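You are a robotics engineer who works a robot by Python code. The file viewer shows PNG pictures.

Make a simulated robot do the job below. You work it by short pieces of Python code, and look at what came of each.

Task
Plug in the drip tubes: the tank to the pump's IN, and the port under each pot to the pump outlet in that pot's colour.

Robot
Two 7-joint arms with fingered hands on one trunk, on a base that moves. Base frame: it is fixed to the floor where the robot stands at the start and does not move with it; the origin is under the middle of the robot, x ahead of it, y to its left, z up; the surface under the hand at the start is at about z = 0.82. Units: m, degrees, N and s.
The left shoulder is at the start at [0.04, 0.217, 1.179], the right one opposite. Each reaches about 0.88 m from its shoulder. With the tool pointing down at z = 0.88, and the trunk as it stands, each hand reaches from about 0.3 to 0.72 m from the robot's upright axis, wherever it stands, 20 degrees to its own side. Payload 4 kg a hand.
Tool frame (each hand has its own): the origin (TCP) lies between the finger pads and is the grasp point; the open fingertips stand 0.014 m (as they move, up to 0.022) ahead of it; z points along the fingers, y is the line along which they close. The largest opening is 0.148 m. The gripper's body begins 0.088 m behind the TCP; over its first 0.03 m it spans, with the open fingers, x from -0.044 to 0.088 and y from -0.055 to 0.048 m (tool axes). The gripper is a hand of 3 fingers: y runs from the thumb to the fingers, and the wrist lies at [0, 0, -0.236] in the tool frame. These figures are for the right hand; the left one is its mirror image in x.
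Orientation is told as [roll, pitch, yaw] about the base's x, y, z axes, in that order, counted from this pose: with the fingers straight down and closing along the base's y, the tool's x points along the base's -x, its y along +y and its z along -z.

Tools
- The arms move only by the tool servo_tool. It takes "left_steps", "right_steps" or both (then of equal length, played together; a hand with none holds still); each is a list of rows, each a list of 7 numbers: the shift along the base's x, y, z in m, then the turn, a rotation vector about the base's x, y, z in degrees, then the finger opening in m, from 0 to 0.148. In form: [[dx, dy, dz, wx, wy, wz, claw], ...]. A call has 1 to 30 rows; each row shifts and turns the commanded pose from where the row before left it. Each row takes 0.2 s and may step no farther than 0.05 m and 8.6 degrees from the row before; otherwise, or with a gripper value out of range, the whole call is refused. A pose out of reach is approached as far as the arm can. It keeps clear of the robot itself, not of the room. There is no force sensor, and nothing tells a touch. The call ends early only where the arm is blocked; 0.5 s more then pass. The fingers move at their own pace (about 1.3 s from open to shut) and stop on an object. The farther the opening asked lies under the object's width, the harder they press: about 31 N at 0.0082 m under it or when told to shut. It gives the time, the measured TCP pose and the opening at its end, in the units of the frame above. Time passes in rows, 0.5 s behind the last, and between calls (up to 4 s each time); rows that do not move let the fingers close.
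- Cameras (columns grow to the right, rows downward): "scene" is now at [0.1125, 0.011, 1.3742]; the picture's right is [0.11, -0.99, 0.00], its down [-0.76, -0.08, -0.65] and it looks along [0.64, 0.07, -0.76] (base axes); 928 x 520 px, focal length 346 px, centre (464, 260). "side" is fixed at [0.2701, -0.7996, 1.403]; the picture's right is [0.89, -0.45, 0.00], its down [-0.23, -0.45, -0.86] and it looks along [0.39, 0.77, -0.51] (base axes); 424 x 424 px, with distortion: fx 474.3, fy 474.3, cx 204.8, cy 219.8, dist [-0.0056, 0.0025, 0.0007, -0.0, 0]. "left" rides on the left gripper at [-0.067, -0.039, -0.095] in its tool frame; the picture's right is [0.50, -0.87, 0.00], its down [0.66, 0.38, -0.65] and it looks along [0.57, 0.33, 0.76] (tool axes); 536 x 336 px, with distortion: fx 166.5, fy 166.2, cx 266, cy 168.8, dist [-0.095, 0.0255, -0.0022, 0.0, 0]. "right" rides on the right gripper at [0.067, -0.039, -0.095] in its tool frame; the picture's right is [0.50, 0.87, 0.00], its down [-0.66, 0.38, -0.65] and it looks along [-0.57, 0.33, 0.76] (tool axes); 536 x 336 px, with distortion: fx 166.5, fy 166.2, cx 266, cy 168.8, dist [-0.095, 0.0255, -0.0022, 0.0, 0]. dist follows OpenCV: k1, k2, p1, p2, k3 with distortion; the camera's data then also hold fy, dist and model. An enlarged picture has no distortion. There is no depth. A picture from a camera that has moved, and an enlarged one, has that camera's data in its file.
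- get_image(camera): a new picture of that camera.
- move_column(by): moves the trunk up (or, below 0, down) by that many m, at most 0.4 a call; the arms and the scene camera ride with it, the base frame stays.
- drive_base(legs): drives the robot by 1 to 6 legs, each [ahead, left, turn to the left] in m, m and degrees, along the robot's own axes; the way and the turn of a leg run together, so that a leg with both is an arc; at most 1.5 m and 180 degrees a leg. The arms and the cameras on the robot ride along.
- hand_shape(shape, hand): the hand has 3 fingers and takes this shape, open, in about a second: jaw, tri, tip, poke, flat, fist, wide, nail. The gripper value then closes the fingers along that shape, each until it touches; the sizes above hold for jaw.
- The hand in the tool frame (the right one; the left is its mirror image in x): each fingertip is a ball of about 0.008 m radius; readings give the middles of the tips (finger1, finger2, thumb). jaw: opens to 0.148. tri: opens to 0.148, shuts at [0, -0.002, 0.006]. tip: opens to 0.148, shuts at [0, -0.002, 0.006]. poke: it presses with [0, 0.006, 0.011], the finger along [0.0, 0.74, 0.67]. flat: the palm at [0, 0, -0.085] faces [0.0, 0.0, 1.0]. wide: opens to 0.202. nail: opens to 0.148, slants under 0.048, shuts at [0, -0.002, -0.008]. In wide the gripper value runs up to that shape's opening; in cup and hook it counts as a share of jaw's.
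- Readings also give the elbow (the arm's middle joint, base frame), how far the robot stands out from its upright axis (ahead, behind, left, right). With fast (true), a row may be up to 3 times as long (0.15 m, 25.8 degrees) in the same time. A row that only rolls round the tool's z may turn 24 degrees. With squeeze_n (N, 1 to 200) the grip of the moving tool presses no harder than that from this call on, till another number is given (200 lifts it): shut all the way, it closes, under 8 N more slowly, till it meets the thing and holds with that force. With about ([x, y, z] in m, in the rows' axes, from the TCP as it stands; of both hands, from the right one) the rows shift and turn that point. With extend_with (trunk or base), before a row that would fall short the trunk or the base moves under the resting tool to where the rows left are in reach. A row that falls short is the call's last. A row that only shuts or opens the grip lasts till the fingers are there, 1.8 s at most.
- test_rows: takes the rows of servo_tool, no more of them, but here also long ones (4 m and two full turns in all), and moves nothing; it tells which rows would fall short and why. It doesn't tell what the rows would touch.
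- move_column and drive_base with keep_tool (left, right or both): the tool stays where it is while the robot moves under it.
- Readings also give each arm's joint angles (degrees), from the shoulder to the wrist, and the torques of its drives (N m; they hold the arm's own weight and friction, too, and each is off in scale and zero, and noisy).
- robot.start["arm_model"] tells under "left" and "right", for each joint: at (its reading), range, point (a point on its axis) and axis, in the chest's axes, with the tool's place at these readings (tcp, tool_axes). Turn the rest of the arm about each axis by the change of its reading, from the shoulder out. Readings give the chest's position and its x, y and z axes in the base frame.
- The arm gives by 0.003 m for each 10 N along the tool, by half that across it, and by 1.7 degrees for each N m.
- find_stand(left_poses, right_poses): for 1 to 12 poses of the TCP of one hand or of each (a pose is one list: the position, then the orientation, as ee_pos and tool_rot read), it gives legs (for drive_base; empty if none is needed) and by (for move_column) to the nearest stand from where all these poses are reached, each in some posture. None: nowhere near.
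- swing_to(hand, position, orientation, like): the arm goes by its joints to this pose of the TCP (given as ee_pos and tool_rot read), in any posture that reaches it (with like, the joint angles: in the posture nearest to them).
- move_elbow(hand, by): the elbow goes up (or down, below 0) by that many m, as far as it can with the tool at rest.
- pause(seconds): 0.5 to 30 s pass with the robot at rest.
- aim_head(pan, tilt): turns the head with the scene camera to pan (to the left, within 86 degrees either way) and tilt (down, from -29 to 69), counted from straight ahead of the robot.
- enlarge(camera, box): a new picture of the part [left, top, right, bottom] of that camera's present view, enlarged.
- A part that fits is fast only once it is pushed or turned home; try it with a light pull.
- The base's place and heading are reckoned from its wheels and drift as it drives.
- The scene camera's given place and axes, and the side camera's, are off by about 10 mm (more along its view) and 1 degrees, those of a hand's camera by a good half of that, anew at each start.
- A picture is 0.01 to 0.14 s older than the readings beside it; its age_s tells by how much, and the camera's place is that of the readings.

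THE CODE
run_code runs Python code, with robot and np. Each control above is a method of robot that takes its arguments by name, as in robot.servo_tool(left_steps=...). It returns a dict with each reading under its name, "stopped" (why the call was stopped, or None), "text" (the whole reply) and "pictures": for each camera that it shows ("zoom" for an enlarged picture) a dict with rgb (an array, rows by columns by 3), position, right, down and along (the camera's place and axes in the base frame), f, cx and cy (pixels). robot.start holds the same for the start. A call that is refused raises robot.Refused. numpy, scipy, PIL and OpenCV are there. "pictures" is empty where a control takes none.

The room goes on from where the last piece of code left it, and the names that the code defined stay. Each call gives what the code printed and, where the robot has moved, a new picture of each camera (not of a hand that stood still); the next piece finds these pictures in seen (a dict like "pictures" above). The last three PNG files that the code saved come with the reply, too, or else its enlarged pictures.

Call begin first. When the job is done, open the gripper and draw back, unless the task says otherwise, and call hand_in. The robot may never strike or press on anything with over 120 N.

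Request:
begin()

```text
The code runs in /workdir/runs/start0.
t: 0.0
left_ee_pos: [0.4141, 0.3252, 1.18]
left_tool_rot: [-0.1, 0.1, 0.0]
left_finger_gap: 0.1482
left_shape: jaw
left_fingertips: [[-0.0705, 0.0407, 0.0062], [0.0713, 0.0412, 0.0065], [0.0002, -0.0818, 0.0058]]
left_joint angles: [125.6, 56.5, -93.5, 103.2, -120.3, 142.9, -95.4]
left_joint torques: [12.86, -7.31, 5.14, -3.04, -0.03, -0.31, -0.03]
left_elbow: [0.2235, 0.506, 1.3095]
right_ee_pos: [0.3809, -0.0439, 1.1407]
right_tool_rot: [0.0, 0.1, -0.1]
right_finger_gap: 0.1477
right_shape: jaw
right_fingertips: [[0.0705, 0.0412, 0.005], [-0.0711, 0.0408, 0.006], [0.0001, -0.0818, 0.0054]]
right_joint angles: [108.4, 19.9, -74.1, 109.7, -113.3, 131.0, 137.7]
right_joint torques: [19.49, -0.55, 5.53, -0.88, -0.01, 0.07, 0.04]
right_elbow: [0.3731, -0.3106, 1.3007]
trunk travel left (down, up): [-0.35, 0.156]
robot x, y, heading: [0.0015, 0.0025, -0.0]
stands out: [0.508, 0.276, 0.576, 0.377]
chest position: [0.0049, 0.0004, 1.1771]
chest axes: [[1.0, 0.0, -0.0041], [0.0, 1.0, -0.0012], [0.0041, 0.0012, 1.0]]
head pan, tilt: [6.1, 49.4]
at 0 s; pictures: scene, right, left, side
```

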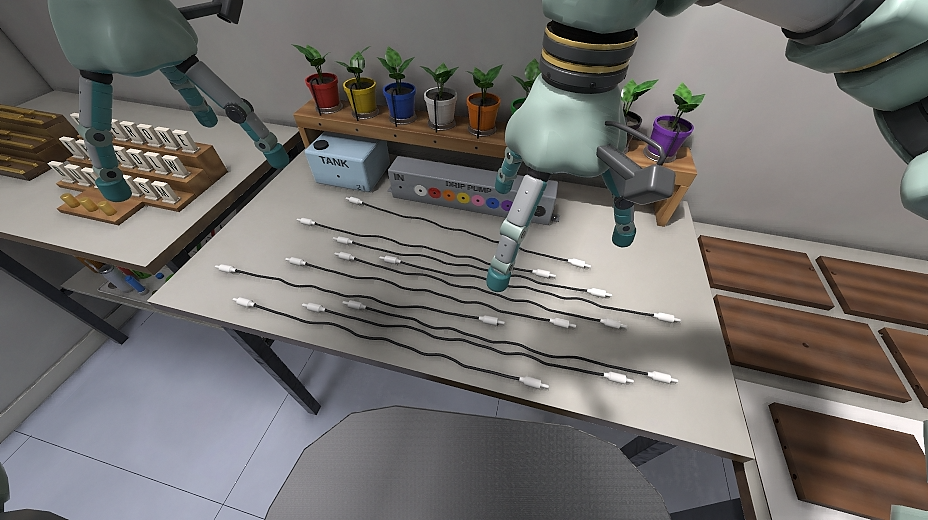

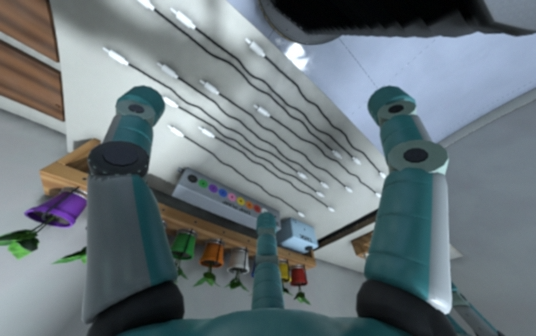

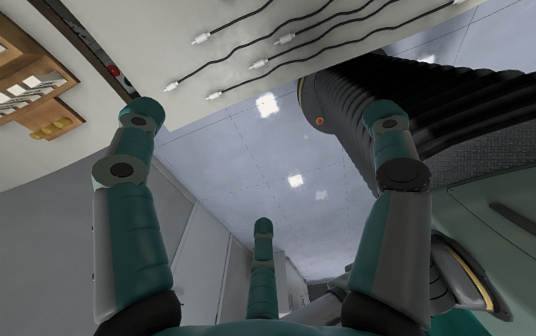

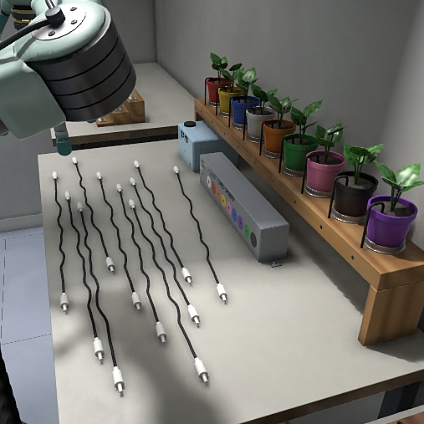

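```python
print(robot.start.keys())
print(robot.start['arm_model'])
for k,p in robot.start['pictures'].items():
    print(k,{a:(b if a!='rgb' else b.shape) for a,b in p.items()})
r=robot.enlarge(camera='scene',box=[280,30,500,230])
r=robot.enlarge(camera='scene',box=[480,60,720,260])
r=robot.enlarge(camera='side',box=[170,40,424,300])
print(r['text'])
```

```text
dict_keys(['stopped', 'text', 't', 'left_ee_pos', 'left_tool_rot', 'left_finger_gap', 'left_shape', 'left_fingertips', 'left_joint angles', 'left_joint torques', 'left_elbow', 'right_ee_pos', 'right_tool_rot', 'right_finger_gap', 'right_shape', 'right_fingertips', 'right_joint angles', 'right_joint torques', 'right_elbow', 'trunk travel left (down, up)', 'robot x, y, heading', 'stands out', 'chest position', 'chest axes', 'head pan, tilt', 'pictures', 'arm_model'])
{'left': {'at': [125.55, 56.54, -93.48, 103.19, -120.29, 142.95, -95.4], 'range': [[-66.0, 170.0], [-23.0, 147.0], [-147.0, 147.0], [2.0, 144.0], [-164.0, 164.0], [-164.0, 164.0], [-172.0, 172.0]], 'point': [[0.0351, 0.145, 0.0011], [0.0351, 0.2151, 0.0012], [0.0841, 0.3065, 0.0367], [0.2198, 0.5031, 0.1325], [0.2903, 0.4592, 0.1762], [0.4017, 0.3219, 0.2426], [0.4022, 0.322, 0.1876]], 'axis': [[0.0, -1.0, -0.0012], [-0.5848, -0.001, 0.8112], [-0.4472, -0.8339, -0.3234], [0.5426, 0.0345, -0.8393], [-0.5902, 0.7266, -0.3517], [-0.0853, 0.8614, 0.5006], [-0.0074, -0.0013, 1.0]], 'slides': [False, False, False, False, False, False, False], 'tcp': [0.4035, 0.3222, 0.007], 'tool_axes': [[-1.0, -0.0001, -0.0074], [-0.0001, 1.0, 0.0013], [0.0074, 0.0013, -1.0]]}, 'right': {'at': [108.43, 19.93, -74.06, 109.68, -113.26, 130.96, 137.73], 'range': [[-66.0, 170.0], [-23.0, 147.0], [-147.0, 147.0], [2.0, 144.0], [-164.0, 164.0], [-164.0, 164.0], [-172.0, 172.0]],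 'point': [[0.0351, -0.1478, 0.0008], [0.0351, -0.218, 0.0007], [0.1327, -0.2554, 0.0336], [0.3671, -0.3155, 0.1214], [0.3866, -0.2301, 0.1553], [0.3695, -0.0477, 0.2013], [0.3698, -0.0476, 0.1463]], 'axis': [[0.0, -1.0, -0.0012], [0.32, 0.0011, -0.9474], [0.8907, -0.3413, 0.3004], [-0.3964, -0.2592, 0.8807], [-0.0903, 0.9657, 0.2436], [-0.6365, 0.5852, -0.5024], [0.0062, 0.0029, -1.0]], 'slides': [False, False, False, False, False, False, False], 'tcp': [0.371, -0.0471, -0.0344], 'tool_axes': [[-1.0, 0.0021, -0.0062], [0.0021, 1.0, 0.0029], [0.0062, 0.0029, -1.0]]}}
scene {'position': array([0.1125, 0.011 , 1.3742]), 'right': array([ 1.068e-01, -9.943e-01,  8.000e-04]), 'down': array([-0.7576, -0.0819, -0.6476]), 'along': array([ 0.644 ,  0.0686, -0.762 ]), 'f': 345.7, 'cx': 464.0, 'cy': 260.0, 'age_s': 0.081, 'rgb': (520, 928, 3)}
right {'position': array([ 0.3131, -0.0822,  1.2347]), 'right': array([-0.499 ,  0.8667,  0.001 ]), 'down': array([0.6567, 0.3772, 0.653 ]), 'along': array([ 0.5656,  0.3265, -0.7574]), 'f': 166.5, 'cx': 266.0, 'cy': 168.8, 'fy': 166.2, 'dist': array([-0.095 ,  0.0255, -0.0022,  0.    ,  0.    ]), 'model': 'radial', 'age_s': 0.086, 'rgb': (336, 536, 3)}
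left {'position': array([0.4816, 0.287 , 1.2747]), 'right': array([-0.4986, -0.8669,  0.0018]), 'down': array([-0.6555,  0.3783,  0.6536]), 'along': array([-0.5672,  0.3247, -0.7568]), 'f': 166.5, 'cx': 266.0, 'cy': 168.8, 'fy': 166.2, 'dist': array([-0.095 ,  0.0255, -0.0022,  0.    ,  0.    ]), 'model': 'radial', 'age_s': 0.09, 'rgb': (336, 536, 3)}
side {'position': array([ 0.2701, -0.7996,  1.403 ]), 'right': array([ 0.893 , -0.4501,  0.    ]), 'down': array([-0.2284, -0.4532, -0.8616]), 'along': array([ 0.3878,  0.7694, -0.5075]), 'f': 474.3, 'cx': 204.8, 'cy': 219.8, 'fy': 474.3, 'dist': array([-0.0056,  0.0025,  0.0007, -0.    ,  0.    ]), 'model': 'radial', 'age_s': 0.083, 'rgb': (424, 424, 3)}
1.63 times; it has an f, cx and cy of its own
at 0 s; pictures: 002_zoom.png, 003_zoom.png, 004_zoom.png
```

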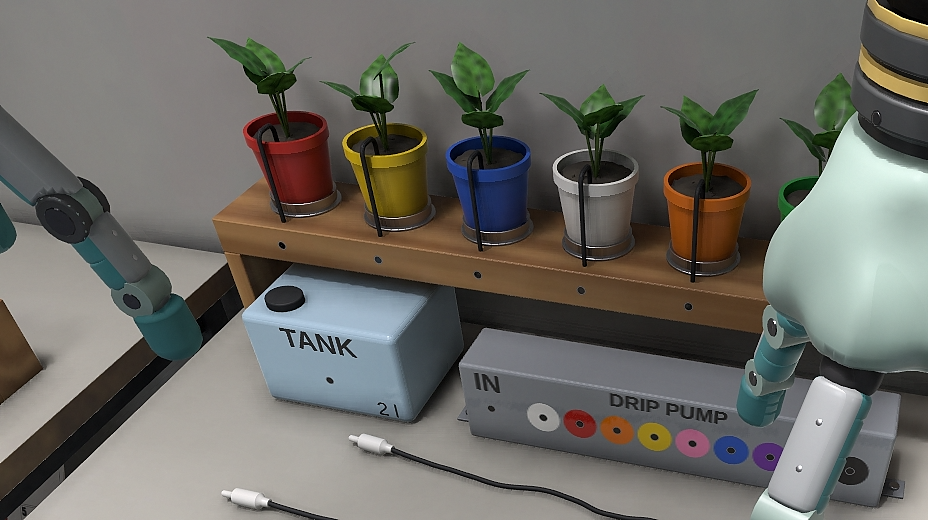

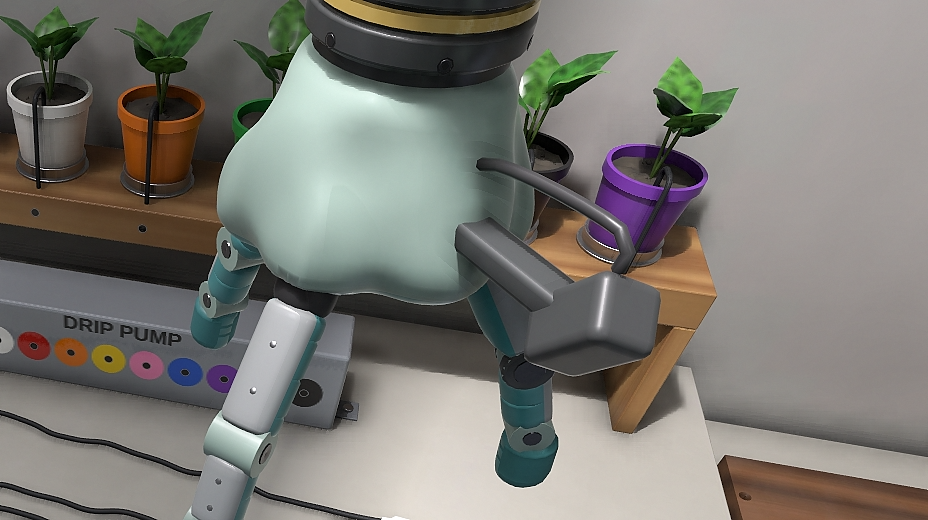

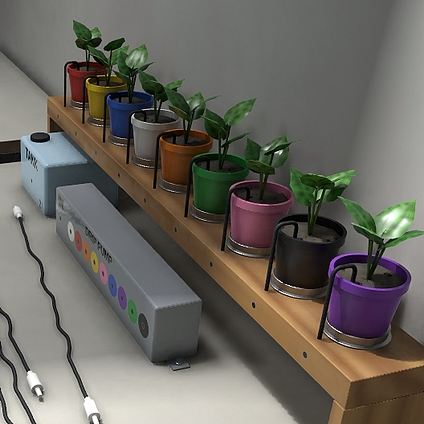

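```python
import time
r=robot.servo_tool(right_steps=[[0,-0.04,0.005,0,0,0,0.148]]*8)
print(r['text'])
```

```text
t: 3.2
left_ee_pos: [0.4127, 0.3241, 1.1809]
left_tool_rot: [-0.1, 0.1, 0.0]
left_finger_gap: 0.1482
left_shape: jaw
left_fingertips: [[-0.0705, 0.0407, 0.0062], [0.0713, 0.0412, 0.0065], [0.0002, -0.0818, 0.0058]]
left_joint angles: [125.5, 56.5, -93.6, 103.0, -120.3, 142.9, -95.5]
left_joint torques: [12.64, -7.36, 5.18, -3.01, -0.01, -0.28, -0.04]
left_elbow: [0.2235, 0.506, 1.3095]
right_ee_pos: [0.3798, -0.3654, 1.1803]
right_tool_rot: [0.0, 0.2, -0.1]
right_finger_gap: 0.1477
right_shape: jaw
right_fingertips: [[0.0705, 0.0412, 0.005], [-0.0711, 0.0408, 0.006], [0.0001, -0.0818, 0.0054]]
right_joint angles: [132.3, 63.7, -99.2, 106.6, -121.6, 146.1, 78.2]
right_joint torques: [13.58, -9.85, 5.01, -1.15, -0.07, 0.13, -0.03]
right_elbow: [0.1817, -0.5313, 1.3011]
right joints allow a turn about the tool's z of: [100.0, -260.0]
trunk travel left (down, up): [-0.35, 0.156]
robot x, y, heading: [0.0015, 0.0025, -0.0]
stands out: [0.508, 0.276, 0.574, 0.602]
chest position: [0.0055, 0.0004, 1.1774]
chest axes: [[1.0, 0.0, -0.0035], [0.0, 1.0, 0.0002], [0.0035, -0.0002, 1.0]]
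head pan, tilt: [6.1, 49.4]
at 3 s; pictures: scene, right, side
```

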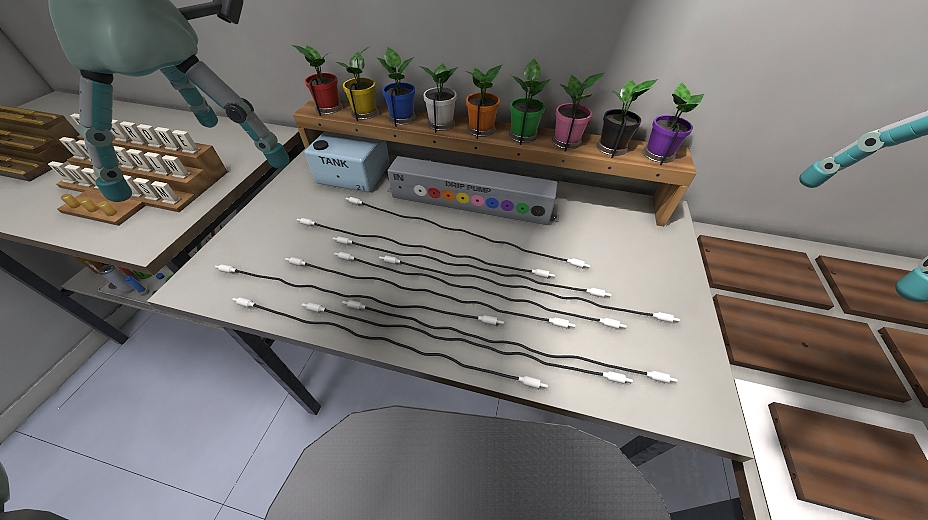

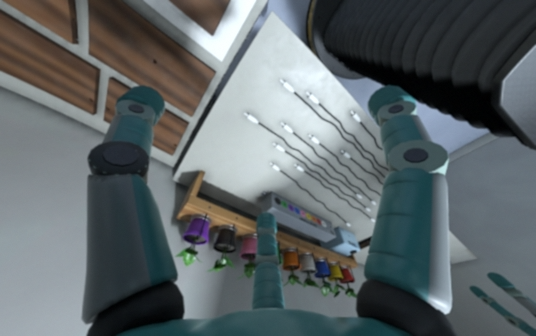

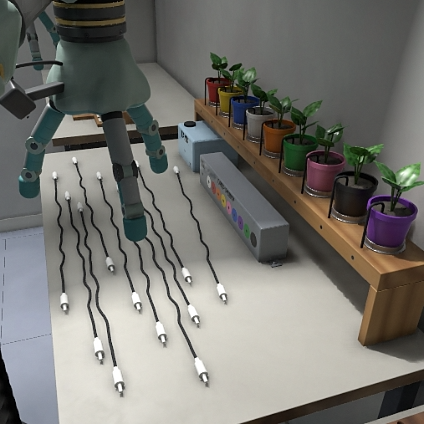

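```python
import cv2, pickle
from PIL import Image
from scipy.spatial.transform import Rotation as Rot
def ray(p,u,v):
    if 'dist' in p and p.get('dist') is not None and np.any(np.array(p['dist'])!=0):
        K=np.array([[p['f'],0,p['cx']],[0,p.get('fy',p['f']),p['cy']],[0,0,1.]])
        x,y=cv2.undistortPointsIter(np.array([[[u,v]]],float),K,np.array(p['dist'],float),None,None,(3,100,1e-9))[0,0]
    else:
        x=(u-p['cx'])/p['f']; y=(v-p['cy'])/p.get('fy',p['f'])
    d=x*np.array(p['right'])+y*np.array(p['down'])+np.array(p['along'])
    return np.array(p['position']),d/np.linalg.norm(d)
def onz(p,u,v,z):
    o,d=ray(p,u,v); return o+d*(z-o[2])/d[2]
def proj(p,X):
    X=np.atleast_2d(X)-np.array(p['position'])
    c=np.stack([X@p['right'],X@p['down'],X@p['along']],1)
    x=c[:,0]/c[:,2]; y=c[:,1]/c[:,2]
    if 'dist' in p and p.get('dist') is not None:
        k1,k2,p1,p2,k3=p['dist']; r2=x*x+y*y; s=1+k1*r2+k2*r2*r2+k3*r2**3
        x,y=x*s+2*p1*x*y+p2*(r2+2*x*x), y*s+p1*(r2+2*y*y)+2*p2*x*y
    return np.stack([p['f']*x+p['cx'],p.get('fy',p['f'])*y+p['cy']],1)
def tri(rays):
    A=np.zeros((3,3));b=np.zeros(3)
    for o,d in rays:
        M=np.eye(3)-np.outer(d,d);A+=M;b+=M@o
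    X=np.linalg.solve(A,b)
    return X,[float(np.linalg.norm(np.cross(X-o,d))) for o,d in rays]
def zoom(cam,box):
    return robot.enlarge(camera=cam,box=[int(b) for b in box])['pictures']['zoom']
np.set_printoptions(precision=4,suppress=True)
S0=seen['scene']; D0=seen['side']
Z1=zoom('scene',[285,90,465,200]);Z2=zoom('scene',[400,120,580,230]);Z3=zoom('scene',[530,120,710,230])
for z in (Z1,Z2,Z3): print({a:(b if a!='rgb' else b.shape) for a,b in z.items()})
```

```text
{'position': array([0.1117, 0.0091, 1.3743]), 'right': array([ 0.1068, -0.9943, -0.0005]), 'down': array([-0.7572, -0.081 , -0.6482]), 'along': array([ 0.6444,  0.0696, -0.7615]), 'f': 1634.3, 'cx': 884.7, 'cy': 803.6, 'age_s': 0.094, 'rgb': (520, 928, 3)}
{'position': array([0.1117, 0.0091, 1.3743]), 'right': array([ 0.1068, -0.9943, -0.0005]), 'down': array([-0.7572, -0.081 , -0.6482]), 'along': array([ 0.6444,  0.0696, -0.7615]), 'f': 1634.3, 'cx': 341.1, 'cy': 661.8, 'age_s': 0.094, 'rgb': (520, 928, 3)}
{'position': array([0.1117, 0.0091, 1.3743]), 'right': array([ 0.1068, -0.9943, -0.0005]), 'down': array([-0.7572, -0.081 , -0.6482]), 'along': array([ 0.6444,  0.0696, -0.7615]), 'f': 1634.3, 'cx': -273.5, 'cy': 661.8, 'age_s': 0.094, 'rgb': (520, 928, 3)}
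at 3 s; pictures: 007_zoom.png, 008_zoom.png, 009_zoom.png
```

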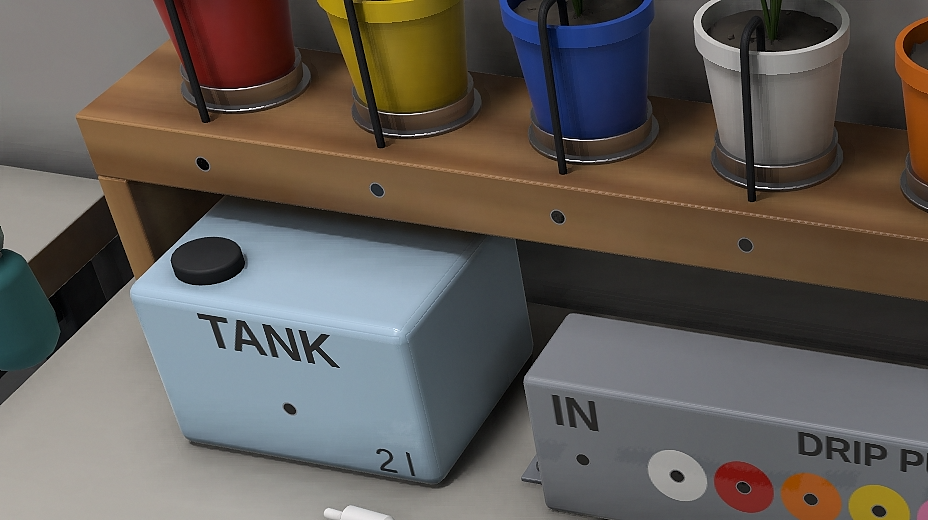

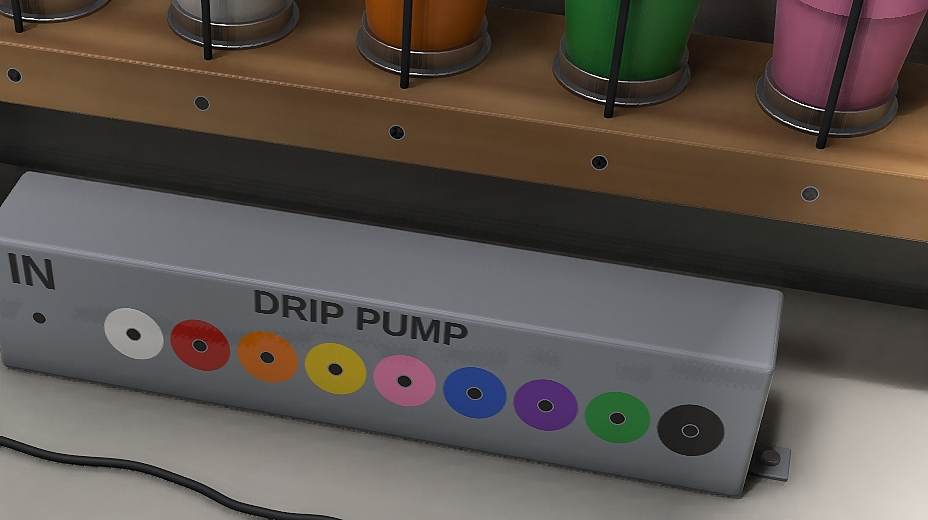

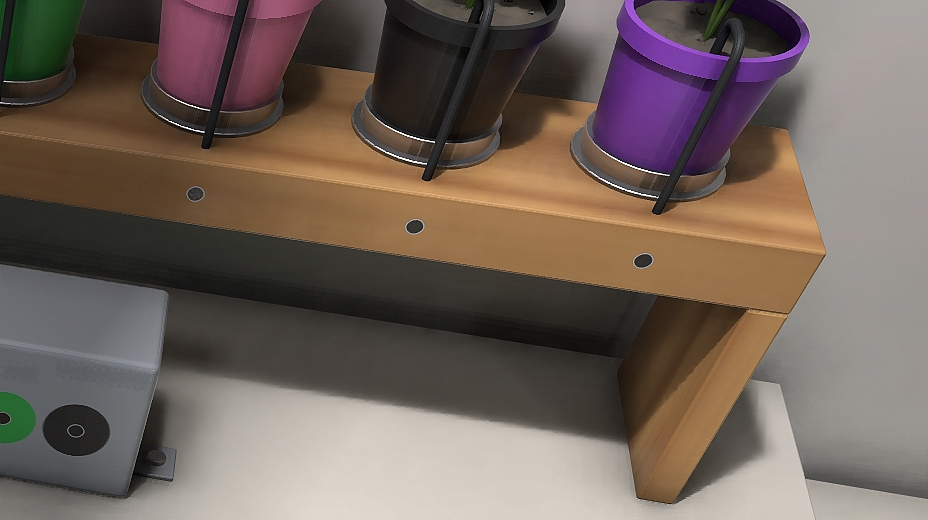

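```python
Z4=zoom('scene',[205,185,425,325]);Z5=zoom('scene',[470,250,700,400]);Z6=zoom('side',[190,140,350,300])
```

```text
at 3 s; pictures: 010_zoom.png, 011_zoom.png, 012_zoom.png
```

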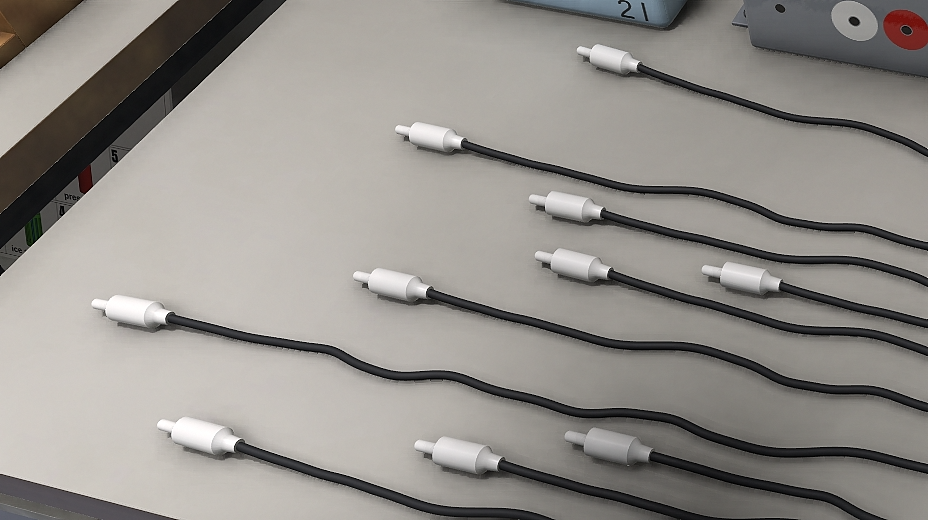

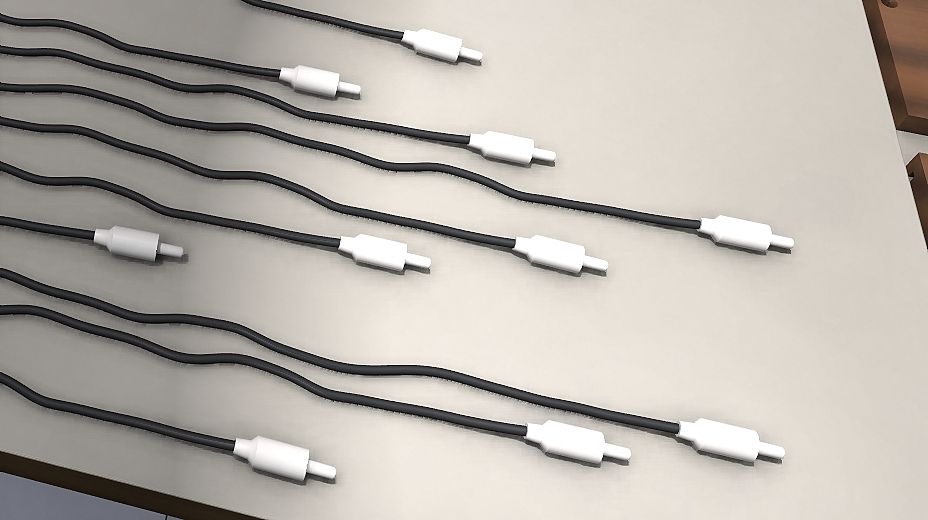

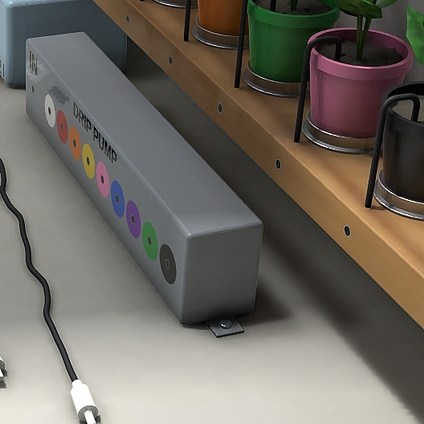

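```python
pump_s={'IN':(39,318),'white':(133,334),'red':(200,346),'orange':(267,357.5),'yellow':(335,369),'pink':(404,381),'blue':(474,393),'purple':(545,405.5),'green':(617,418),'black':(690,430.5)}
pump_d={'IN':(32.5,89),'white':(50,110),'red':(62,125.5),'orange':(75,142),'yellow':(88.5,160),'pink':(103,179),'blue':(118,199),'purple':(134,219),'green':(150,241),'black':(168,264)}
for k in pump_s:
    print(k,*tri([ray(Z2,*pump_s[k]),ray(Z6,*pump_d[k])]))
for k,a,b in [('white',(Z2,202,103),(169.5,61)),('orange',(Z2,397,132),(169.5,61)),('green',(Z2,599,162),(221,108)),('pink',(Z2,810,194),(278,164)),('black',(Z3,414,227),(347,231))]:
    print(k,*tri([ray(*a),ray(Z6,*b)]))
print(tri([ray(Z5,482,58),ray(D0,224,303)]))
print(tri([ray(Z5,794,244),ray(D0,207,387)]))
print(tri([ray(Z5,785,453),ray(D0,121,396)]))
print(tri([ray(Z5,336,473),ray(D0,65,312)]))
L=[(577,50),(395,129),(529,199),(535,255),(701,269),(353,275),(92,303),(565,436),(415,445),(157,425)]
R=[(482,58),(361,92),(556,157),(794,244),(608,266),(431,264),(183,251),(785,453),(631,454),(336,473)]
for l in L: print('L',onz(Z4,*l,0.827))
for l in R: print('R',onz(Z5,*l,0.827))
for c in [(149,301),(750,460),(688,203)]: print(onz(S0,*c,0.82))
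```

```text
IN [0.7801 0.2387 0.855 ] [0.010754145090685454, 0.01075414509068559]
white [0.7739 0.1883 0.8543] [0.011140579955054412, 0.011140579955054379]
red [0.7683 0.1527 0.8543] [0.01136890425250106, 0.011368904252501293]
orange [0.7636 0.1177 0.8538] [0.01141957668099356, 0.011419576680993457]
yellow [0.7589 0.0826 0.8529] [0.011135982024735697, 0.011135982024735787]
pink [0.7544 0.0474 0.8518] [0.010981876133015782, 0.010981876133016011]
blue [0.7497 0.0121 0.8509] [0.01073575525860425, 0.010735755258604074]
purple [ 0.7447 -0.0232  0.8506] [0.011007985068282315, 0.011007985068282298]
green [ 0.7393 -0.0585  0.8502] [0.010738763325924994, 0.010738763325924999]
black [ 0.7347 -0.0939  0.8495] [0.01074661584089647, 0.010746615840896513]
white [0.9035 0.1702 0.8976] [0.0010584747513906836, 0.0010584747513906066]
orange [0.8265 0.0593 0.9462] [0.011087618967756467, 0.011087618967756542]
green [ 0.8147 -0.0385  0.9445] [0.011732197117439419, 0.01173219711743929]
pink [ 0.8    -0.1368  0.9435] [0.011710525939152951, 0.011710525939152755]
black [ 0.7867 -0.235   0.9416] [0.01164941429580506, 0.011649414295805014]
(array([ 0.605 , -0.2048,  0.8142]), [0.007347750281003262, 0.007347750281003085])
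(array([ 0.4923, -0.3575,  0.8089]), [0.005573445097686668, 0.005573445097686668])
(array([ 0.3695, -0.3163,  0.8131]), [0.004107681676225975, 0.004107681676225957])
(array([ 0.3343, -0.1019,  0.8222]), [0.004842675137249513, 0.0048426751372495766])
L [0.7409 0.3692 0.827 ]
L [0.6551 0.4568 0.827 ]
L [0.6056 0.3528 0.827 ]
L [0.5632 0.3338 0.827 ]
L [0.5629 0.2371 0.827 ]
L [0.5378 0.4302 0.827 ]
L [0.503  0.5643 0.827 ]
L [0.4463 0.276  0.827 ]
L [0.433  0.3494 0.827 ]
L [0.4306 0.4853 0.827 ]
R [ 0.5843 -0.1994  0.827 ]
R [ 0.5511 -0.1268  0.827 ]
R [ 0.5168 -0.2309  0.827 ]
R [ 0.4738 -0.3451  0.827 ]
R [ 0.4502 -0.2461  0.827 ]
R [ 0.4417 -0.1556  0.827 ]
R [ 0.4357 -0.0282  0.827 ]
R [ 0.3588 -0.3083  0.827 ]
R [ 0.3507 -0.2374  0.827 ]
R [ 0.3273 -0.1015  0.827 ]
[0.4142 0.6481 0.82  ]
[ 0.2554 -0.3809  0.82  ]
[ 0.8213 -0.466   0.82  ]
at 3 s; pictures: none, as the robot has not moved
```

```python
for sh in ['jaw','tip','nail']:
    r=robot.hand_shape(shape=sh,hand='right')
    print(sh,r['right_finger_gap'],r['right_fingertips'])
    for g in [0.06,0.04,0.03,0.02,0.01,0.0]:
        r=robot.servo_tool(right_steps=[[0,0,0,0,0,0,g]]*2)
        print('  ',g,r['right_finger_gap'],r['right_fingertips'])
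        if g==0.02:
            Image.fromarray(r['pictures']['right']['rgb']).save(f'sh_{sh}.png') if 'right' in r['pictures'] else print(r['pictures'].keys())
print(r['text'])
```

```text
jaw 0.1477 [[0.0705, 0.0412, 0.005], [-0.0711, 0.0408, 0.006], [0.0001, -0.0818, 0.0054]]
   0.06 0.0588 [[0.0326, 0.019, 0.0062], [-0.0321, 0.0198, 0.0061], [0.0, -0.0377, 0.0059]]
   0.04 0.0408 [[0.0224, 0.013, 0.0054], [-0.0231, 0.0136, 0.005], [-0.0003, -0.0274, 0.0062]]
   0.03 0.0296 [[0.0193, 0.0108, 0.0067], [-0.0194, 0.0126, 0.0064], [-0.0003, -0.0219, 0.0069]]
   0.02 0.0192 [[0.0141, 0.007, 0.005], [-0.0121, 0.007, 0.006], [-0.0006, -0.0162, 0.0051]]
dict_keys([])
   0.01 0.0096 [[0.0079, 0.0031, 0.0032], [-0.006, 0.003, 0.0027], [0.0, -0.007, 0.0041]]
   0.0 0.0 [[0.0052, 0.0037, 0.0052], [-0.0048, 0.0034, 0.005], [-0.0004, -0.0043, 0.0047]]
tip 0.1363 [[0.066, 0.0379, 0.0082], [-0.0667, 0.0381, 0.0084], [0.0006, -0.0776, 0.0068]]
   0.06 0.0605 [[0.0318, 0.0192, 0.0064], [-0.0333, 0.0187, 0.0054], [0.0006, -0.038, 0.0064]]
   0.04 0.0408 [[0.024, 0.0146, 0.006], [-0.0242, 0.0144, 0.0059], [0.0005, -0.0268, 0.0058]]
   0.03 0.0289 [[0.019, 0.0113, 0.0065], [-0.0192, 0.0124, 0.0053], [0.0002, -0.0237, 0.0064]]
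   0.02 0.0195 [[0.0148, 0.009, 0.0065], [-0.015, 0.0085, 0.0063], [0.0005, -0.0178, 0.006]]
dict_keys([])
   0.01 0.0102 [[0.0103, 0.0058, 0.0052], [-0.0103, 0.006, 0.0044], [-0.0004, -0.0124, 0.0061]]
   0.0 0.0 [[0.005, 0.0025, 0.0057], [-0.0049, 0.0024, 0.0061], [-0.0003, -0.0058, 0.0052]]
nail 0.1388 [[0.0629, 0.0355, 0.0092], [-0.0643, 0.037, 0.0085], [0.0006, -0.0751, 0.0095]]
   0.06 0.0594 [[0.032, 0.0188, -0.0019], [-0.0323, 0.0188, -0.0012], [0.0, -0.0378, -0.0011]]
   0.04 0.0401 [[0.0238, 0.0133, -0.009], [-0.0242, 0.0148, -0.0095], [0.0001, -0.0284, -0.0078]]
   0.03 0.0283 [[0.0179, 0.0108, -0.0088], [-0.0178, 0.0104, -0.0091], [0.0005, -0.0223, -0.0081]]
   0.02 0.0192 [[0.0149, 0.0081, -0.0085], [-0.0152, 0.0086, -0.0098], [0.0002, -0.0183, -0.0084]]
dict_keys([])
   0.01 0.0094 [[0.0105, 0.0058, -0.0089], [-0.0095, 0.0057, -0.0087], [-0.0002, -0.0117, -0.0088]]
   0.0 0.0 [[0.0054, 0.0033, -0.0085], [-0.0047, 0.0041, -0.0089], [-0.0004, -0.005, -0.0089]]
t: 31.8
left_ee_pos: [0.4127, 0.3241, 1.1809]
left_tool_rot: [-0.1, 0.1, 0.0]
left_finger_gap: 0.1482
left_shape: jaw
left_fingertips: [[-0.0705, 0.0407, 0.0062], [0.0713, 0.0412, 0.0065], [0.0002, -0.0818, 0.0058]]
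left_joint angles: [125.5, 56.5, -93.6, 103.0, -120.3, 142.9, -95.5]
left_joint torques: [12.96, -7.46, 5.14, -2.93, -0.02, -0.27, -0.09]
left_elbow: [0.2235, 0.506, 1.3095]
right_ee_pos: [0.3797, -0.3655, 1.1804]
right_tool_rot: [0.0, 0.2, -0.1]
right_finger_gap: 0.0
right_shape: nail
right_fingertips: [[0.0054, 0.0033, -0.0085], [-0.0047, 0.0041, -0.0089], [-0.0004, -0.005, -0.0089]]
right_joint angles: [132.3, 63.7, -99.2, 106.6, -121.6, 146.1, 78.2]
right_joint torques: [12.93, -10.32, 5.34, -0.98, -0.02, 0.05, 0.03]
right_elbow: [0.1817, -0.5313, 1.3011]
right joints allow a turn about the tool's z of: [100.0, -260.0]
trunk travel left (down, up): [-0.35, 0.156]
robot x, y, heading: [0.0015, 0.0025, -0.0]
stands out: [0.508, 0.276, 0.574, 0.602]
chest position: [0.0055, 0.0004, 1.1774]
chest axes: [[1.0, 0.0, -0.0035], [0.0, 1.0, 0.0002], [0.0035, -0.0002, 1.0]]
head pan, tilt: [6.1, 49.4]
at 32 s; pictures: scene, right, side
```

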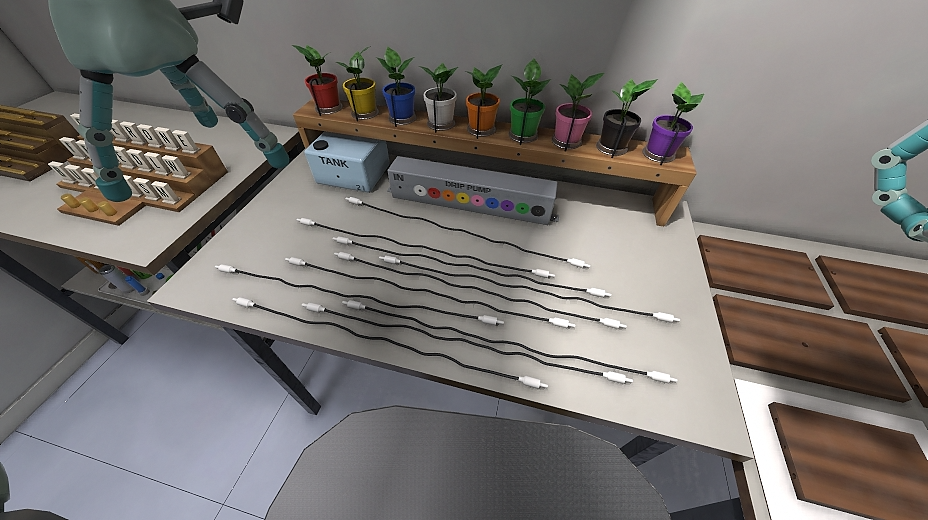

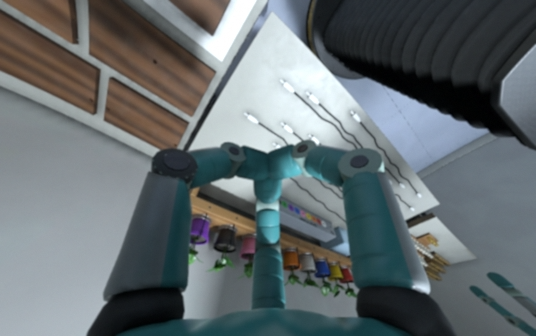

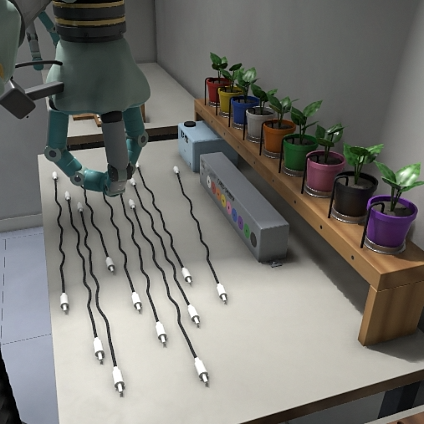

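```python
ims=[]
for sh in ['jaw','tip']:
    robot.hand_shape(shape=sh,hand='right')
    r=robot.servo_tool(right_steps=[[0,0,0,0,0,0,0.02]]*2)
    print(r['right_fingertips'])
    z=zoom('side',[20,40,200,220]); ims.append(z['rgb'])
Image.fromarray(np.hstack(ims)).save('a.png')
z=zoom('scene',[505,365,565,399]);Image.fromarray(z['rgb']).save('b.png');Zp=z
print(z['f'])
z=zoom('right',[150,80,390,260]);Image.fromarray(z['rgb']).save('c.png')
```

```text
[[0.0131, 0.007, 0.0051], [-0.0133, 0.0066, 0.0051], [0.0002, -0.0165, 0.0062]]
[[0.0142, 0.009, 0.0061], [-0.0138, 0.0081, 0.0063], [-0.0001, -0.0168, 0.006]]
5287.6
at 39 s; pictures: scene, right, side, a.png, b.png, c.png
```

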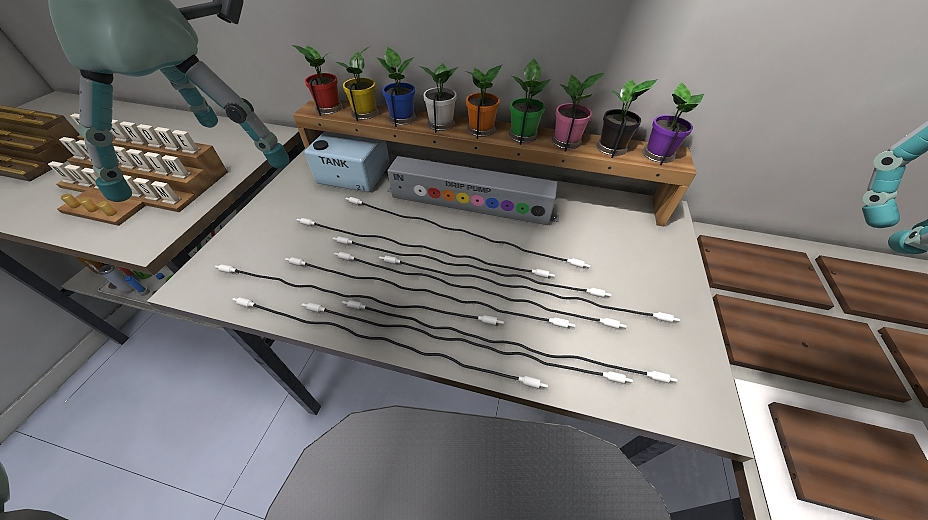

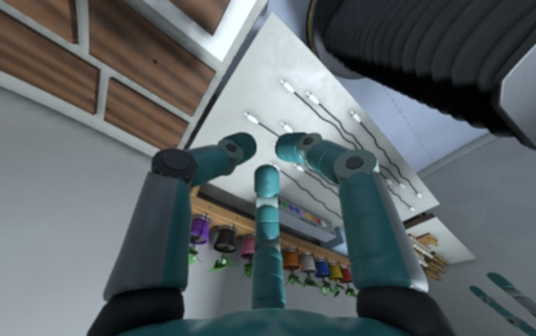

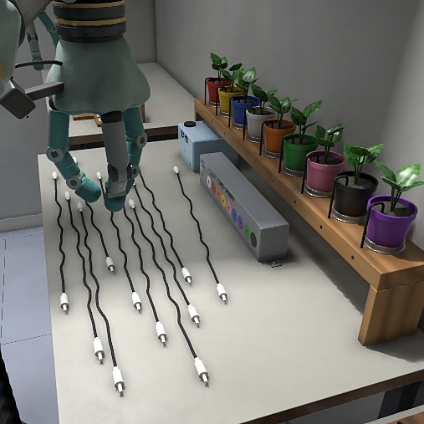

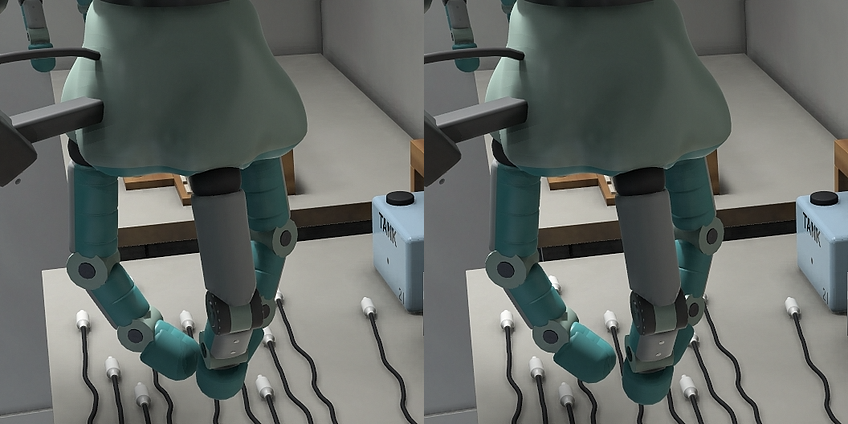

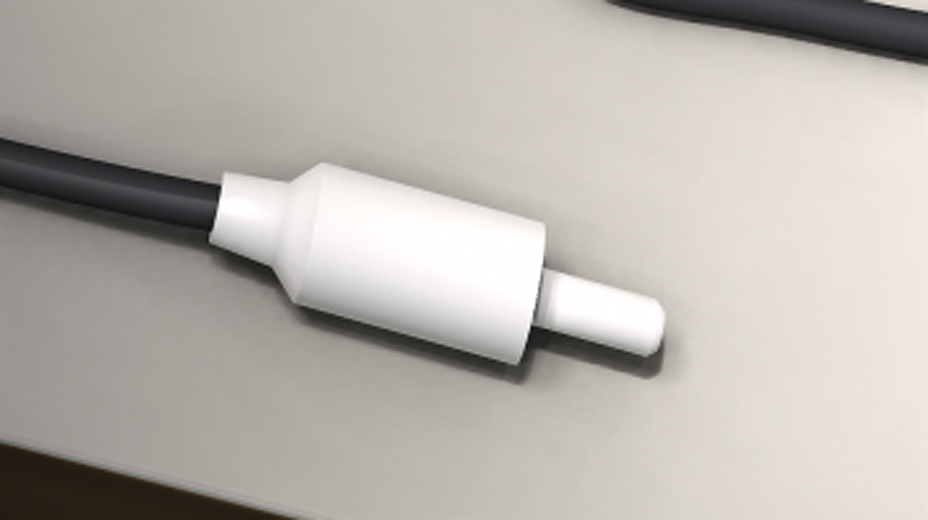

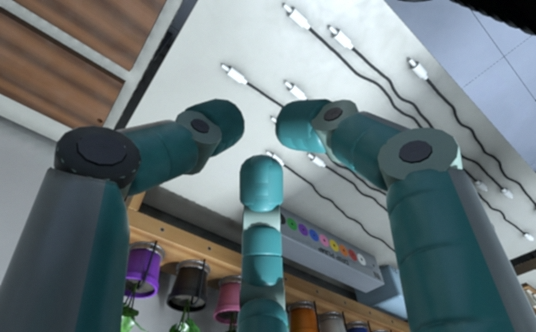

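```python
R0=np.diag([-1.,1,-1])
def rpy2R(e): return Rot.from_euler('xyz',e,degrees=True).as_matrix()@R0
def R2rpy(R): return Rot.from_matrix(R@R0.T).as_euler('xyz',degrees=True)
LAST={'r':r}
def upd(r): LAST['r']=r; return r
def pose(h,r=None):
    r=r or LAST['r']; return np.array(r[h+'_ee_pos']),rpy2R(r[h+'_tool_rot'])
def gripR(head,theta=55,roll=0,top='thumb',h='left'):
    a=np.array([np.cos(np.radians(head)),np.sin(np.radians(head)),0]);th=np.radians(theta);Zu=np.array([0,0,1.])
    z=a*np.sin(th)-Zu*np.cos(th);t=a*np.cos(th)+Zu*np.sin(th)
    y=-t;x=np.cross(y,z);R=np.stack([x,y,z],1)
    if top=='f1':
        R=R@Rot.from_euler('z',120 if h=='left' else -120,degrees=True).as_matrix()
    return Rot.from_rotvec(a*np.radians(roll)).as_matrix()@R
def rows_to(p0,Ra,p1,Rb,g,dl=0.04,da=7.5):
    rv=Rot.from_matrix(Rb@Ra.T).as_rotvec(degrees=True);d=np.array(p1)-p0
    n=int(max(1,np.ceil(np.linalg.norm(d)/dl),np.ceil(np.linalg.norm(rv)/da)))
    return [[*map(float,d/n),*map(float,rv/n),float(g)]]*n
for top in ['thumb','f1']:
    R=gripR(-8,55,0,top); print(top,R2rpy(R),'cam',R@np.array([-0.067,-0.039,-0.095]))
    for nm,p,hd in [('pick1',[0.59,-0.17,0.84],-105),('pick4',[0.48,-0.32,0.84],-100),('pick10',[0.33,-0.07,0.84],-100),('IN',[0.75,0.23,0.86],-8),('blk',[0.70,-0.09,0.86],-8)]:
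        R=gripR(hd,55,0,top)
        f=robot.find_stand(left_poses=[[*p,*map(float,R2rpy(R))]])
        print(nm,f['text'][:200].replace('\n',' | '))
```

```text
thumb [-55.   0.  82.] cam [-0.0456  0.0741  0.0864]
pick1 legs: [[0.075, 0.0, 0.0], [0.0, 0.0, -15.0]] | by: -0.1
pick4 legs: [[0.075, -0.075, 0.0]] | by: -0.1
pick10 legs: [] | by: 0.0
IN legs: [[0.075, 0.0, 0.0]] | by: 0.0
blk legs: [[0.075, 0.0, 0.0]] | by: 0.0
f1 [ 35.5296 -45.1866 -53.1879] cam [-0.0645 -0.0589  0.086 ]
pick1 legs: [[0.075, 0.0, 0.0], [0.0, 0.0, -15.0]] | by: -0.1
pick4 legs: [[0.075, -0.075, 0.0]] | by: -0.1
pick10 legs: [] | by: 0.0
IN legs: [[0.075, 0.0, 0.0]] | by: 0.0
blk legs: [[0.075, 0.0, 0.0]] | by: 0.0
at 39 s; pictures: scene, side
```

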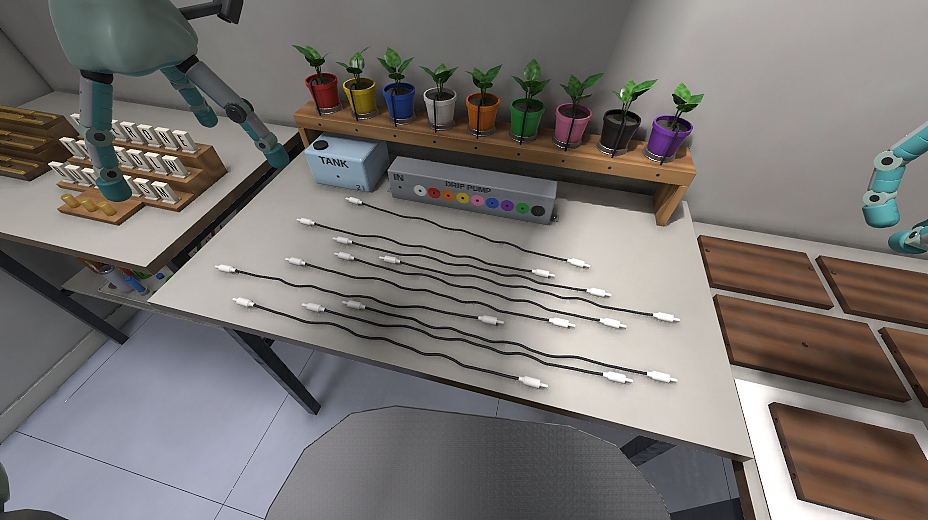

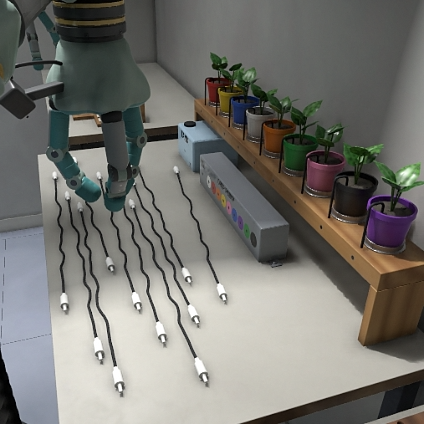

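```python
from scipy.optimize import least_squares
AM=robot.start['arm_model']
def fk(h,q,full=False):
    m=AM[h];T=np.eye(4);pts=[]
    for i in range(7):
        ax=np.array(m['axis'][i]);ax=ax/np.linalg.norm(ax);p=np.array(m['point'][i])
        pts.append(T[:3,:3]@p+T[:3,3])
        Ri=Rot.from_rotvec(ax*np.radians(q[i]-m['at'][i])).as_matrix()
        Ti=np.eye(4);Ti[:3,:3]=Ri;Ti[:3,3]=p-Ri@p;T=T@Ti
    P=T[:3,:3]@np.array(m['tcp'])+T[:3,3];R=T[:3,:3]@np.array(m['tool_axes']).T
    return (P,R,pts) if full else (P,R)
def ik(h,P,R,q0,chest=(0.005,0,1.177),yaw=0,w=1e-4):
    C=Rot.from_euler('z',yaw,degrees=True).as_matrix();Pc=C.T@(np.array(P)-chest);Rc=C.T@R
    lo,hi=np.array(AM[h]['range']).T;q0=np.clip(q0,lo+4,hi-4)
    def f(q):
        p,Rq=fk(h,q);return np.r_[(p-Pc)*10,Rot.from_matrix(Rq@Rc.T).as_rotvec(),w*(q-q0)]
    s=least_squares(f,q0,bounds=(lo+3,hi-3));e=f(s.x)
    return s.x,np.linalg.norm(e[:3])/10,np.degrees(np.linalg.norm(e[3:6]))
q=np.array(LAST['r']['right_joint angles']);print(fk('right',q)[0]+LAST['r']['chest position'],LAST['r']['right_ee_pos'])
qL=np.array(LAST['r']['left_joint angles'])
np.set_printoptions(precision=4,suppress=True,linewidth=200)
for chest,yaw in [((0.005,0,1.08),0),((0.045,-0.03,1.10),-8),((0.04,-0.08,1.13),-8)]:
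  print(chest)
  for top in ['thumb','f1']:
    for nm,p,hd in [('pick1',[0.59,-0.17,0.84],-105),('pick4',[0.48,-0.32,0.84],-100),('pick10',[0.33,-0.07,0.84],-100),('IN',[0.75,0.23,0.86],-8),('blk',[0.70,-0.09,0.86],-8)]:
        q,e1,e2=ik('left',p,gripR(hd,55,0,top),qL,chest,yaw)
        print(' ',top,nm,np.round(q),round(e1,4),round(e2,1),'elbow z',round(fk('left',q,True)[2][3][2]+chest[2],3))
```

```text
[ 0.3761 -0.3664  1.1829] [0.3797, -0.3655, 1.1804]
(0.005, 0, 1.08)
  thumb pick1 [  75.   -8.  -63.   26.  -95.   91. -109.] 0.0 0.0 elbow z 1.0
  thumb pick4 [  63.  -14.  -62.   57. -113.   70.  -66.] 0.0 0.0 elbow z 0.939
  thumb pick10 [  45.   27.  -55.  126. -123.   79.  -43.] 0.0 0.0 elbow z 0.855
  thumb IN [  64.   36.  -60.   82. -161.   63.   22.] 0.0 0.0 elbow z 0.959
  thumb blk [  92.   -1. -111.   74. -161.   69.   74.] 0.0 0.0 elbow z 1.085
  f1 pick1 [  79.    9.  -88.   71.  -90.   46. -169.] 0.0082 20.9 elbow z 1.013
  f1 pick4 [  75.   -9.  -86.   64.  -90.   47. -169.] 0.0019 4.6 elbow z 0.992
  f1 pick10 [  62.   34.  -78.  126. -111.   54. -151.] 0.0 0.0 elbow z 0.94
  f1 IN [  76.   39.  -82.   82. -155.   53.  -82.] 0.0 0.0 elbow z 1.012
  f1 blk [  92.   -1. -111.   74. -161.   69.  -46.] 0.0 0.0 elbow z 1.085
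(0.045, -0.03, 1.1)
  thumb pick1 [  62.   16.  -59.   68. -100.   81.  -84.] 0.0 0.0 elbow z 0.949
  thumb pick4 [  54.    1.  -58.   83. -126.   72.  -50.] 0.0 0.0 elbow z 0.899
  thumb pick10 [  38.   43.  -57.  140. -126.   67.  -32.] 0.0 0.0 elbow z 0.888
  thumb IN [  71.   59.  -83.   99. -161.   53.   48.] 0.0002 0.6 elbow z 1.037
  thumb blk [ 108.    3. -139.   96. -161.   66.  110.] 0.0 0.1 elbow z 1.192
  f1 pick1 [  76.   25.  -87.   86.  -90.   46. -169.] 0.0052 14.2 elbow z 1.019
  f1 pick4 [  63.    5.  -74.   83. -111.   56. -162.] 0.0 0.0 elbow z 0.945
  f1 pick10 [  66.   49.  -93.  140. -125.   39. -131.] 0.0 0.0 elbow z 0.994
  f1 IN [  73.   59.  -85.   99. -161.   53.  -71.] 0.0002 0.6 elbow z 1.042
  f1 blk [ 108.    3. -139.   96. -161.   66.  -10.] 0.0 0.0 elbow z 1.193
(0.04, -0.08, 1.13)
  thumb pick1 [ 59.  22. -59.  68. -96.  81. -91.] 0.0 0.0 elbow z 0.969
  thumb pick4 [  50.    8.  -58.   88. -123.   71.  -54.] 0.0 0.0 elbow z 0.91
  thumb pick10 [  45.   57.  -74.  137. -113.   46.  -38.] 0.0 0.0 elbow z 0.983
  thumb IN [  36.   49.  -29.   93. -161.   62.    9.] 0.0 0.0 elbow z 0.944
  thumb blk [ 107.    6. -144.   97. -161.   61.  113.] 0.0011 3.7 elbow z 1.218
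  f1 pick1 [  75.   31.  -91.   90.  -90.   42. -169.] 0.0061 17.0 elbow z 1.046
  f1 pick4 [  59.   13.  -73.   88. -109.   55. -166.] 0.0 0.0 elbow z 0.956
  f1 pick10 [  65.   58.  -98.  137. -111.   31. -149.] 0.0 0.0 elbow z 1.036
  f1 IN [  69.   62.  -85.   93. -158.   42.  -70.] 0.0 0.0 elbow z 1.063
  f1 blk [ 107.    6. -144.   97. -161.   61.   -7.] 0.0011 3.7 elbow z 1.218
at 39 s; pictures: none, as the robot has not moved
```

```python
def ik2(h,P,R,q0,chest,yaw,ez):
    C=Rot.from_euler('z',yaw,degrees=True).as_matrix();Pc=C.T@(np.array(P)-chest);Rc=C.T@R
    lo,hi=np.array(AM[h]['range']).T;q0=np.clip(q0,lo+4,hi-4)
    def f(q):
        p,Rq,pts=fk(h,q,True);return np.r_[(p-Pc)*10,Rot.from_matrix(Rq@Rc.T).as_rotvec(),0.05*(pts[3][2]+chest[2]-ez)]
    s=least_squares(f,q0,bounds=(lo+3,hi-3));e=f(s.x)
    return s.x,np.linalg.norm(e[:3])/10,np.degrees(np.linalg.norm(e[3:6]))
for chest,yaw in [((0.005,0,1.12),0),((0.04,-0.05,1.15),-8)]:
  print(chest)
  for top,q7 in [('thumb',90),('thumb',-90)]:
    for nm,p,hd,ro in [('pick1',[0.59,-0.17,0.84],-105,0),('pick4',[0.48,-0.32,0.84],-100,0),('pick10',[0.33,-0.07,0.84],-100,0),('IN',[0.75,0.23,0.86],-8,0),('wh',[0.75,0.18,0.86],-8,20),('blk',[0.70,-0.09,0.86],-8,20)]:
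        q,e1,e2=ik2('left',p,gripR(hd,55,ro,top),np.array([80,25,-85,80,20,-60,q7]),chest,yaw,1.08)
        print(' ',top,nm,np.round(q),round(e1,4),round(e2,1),'elbow z',round(fk('left',q,True)[2][3][2]+chest[2],3))
```

```text
(0.005, 0, 1.12)
  thumb pick1 [ 74. -14. -59.  11. 136. -92. 115.] 0.0004 0.6 elbow z 1.039
  thumb pick4 [  82.  -14. -111.   53.  161.  -38.  119.] 0.0 0.0 elbow z 1.066
  thumb pick10 [  81.   32. -110.  123.   90.  -23.  169.] 0.0002 0.5 elbow z 1.061
  thumb IN [  83.   38. -103.   80.   45.  -41. -100.] 0.0 0.0 elbow z 1.08
  thumb wh [ 43. -20.  20.  81.  -1. -70. 163.] 0.0 0.0 elbow z 0.888
  thumb blk [ 33. -20. -14.  79.   8. -57. 169.] 0.0099 27.8 elbow z 0.852
  thumb pick1 [  79.  -14. -130.   11.  -23.   87. -125.] 0.0004 0.6 elbow z 1.039
  thumb pick4 [  85.  -15. -118.   53.  -25.   36.  -87.] 0.0 0.0 elbow z 1.08
  thumb pick10 [  94.   26. -127.  123.   64.   -5. -169.] 0.0 0.0 elbow z 1.126
  thumb IN [  83.   38. -103.   80.   45.  -41. -100.] 0.0 0.0 elbow z 1.08
  thumb wh [  84.   27. -106.   81.   42.  -64.  -95.] 0.0 0.0 elbow z 1.08
  thumb blk [  85.   -9. -111.   63.   57.  -82.  -79.] 0.0 0.0 elbow z 1.08
(0.04, -0.05, 1.15)
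  thumb pick1 [  77.   20. -101.   63.  161.  -57.  110.] 0.0 0.0 elbow z 1.068
  thumb pick4 [  80.    7. -109.   81.  129.  -22.  138.] 0.0 0.0 elbow z 1.08
  thumb pick10 [ 35.  49. -63. 134.  89. -55. 169.] 0.0002 0.5 elbow z 0.947
  thumb IN [ 71.  58. -91.  93.  37. -43. -99.] 0.0 0.0 elbow z 1.08
  thumb wh [ 40. -20.  41.  97.   8. -75. 145.] 0.0 0.0 elbow z 0.897
  thumb blk [ 22. -20.  -3.  97.   1. -65. 169.] 0.0071 19.7 elbow z 0.846
  thumb pick1 [  80.   20. -107.   63.  -42.   55. -103.] 0.0 0.0 elbow z 1.08
  thumb pick4 [  80.    7. -109.   81.  -62.   22.  -53.] 0.0 0.0 elbow z 1.08
  thumb pick10 [  78.   48. -118.  134.   56.  -18. -169.] 0.0 0.0 elbow z 1.083
  thumb IN [ 71.  58. -91.  93.  37. -43. -99.] 0.0 0.0 elbow z 1.08
  thumb wh [ 75.  48. -99.  97.  34. -70. -92.] 0.0 0.0 elbow z 1.08
  thumb blk [  80.   11. -106.   88.   53. -100.  -66.] 0.0 0.0 elbow z 1.08
at 39 s; pictures: none, as the robot has not moved
```

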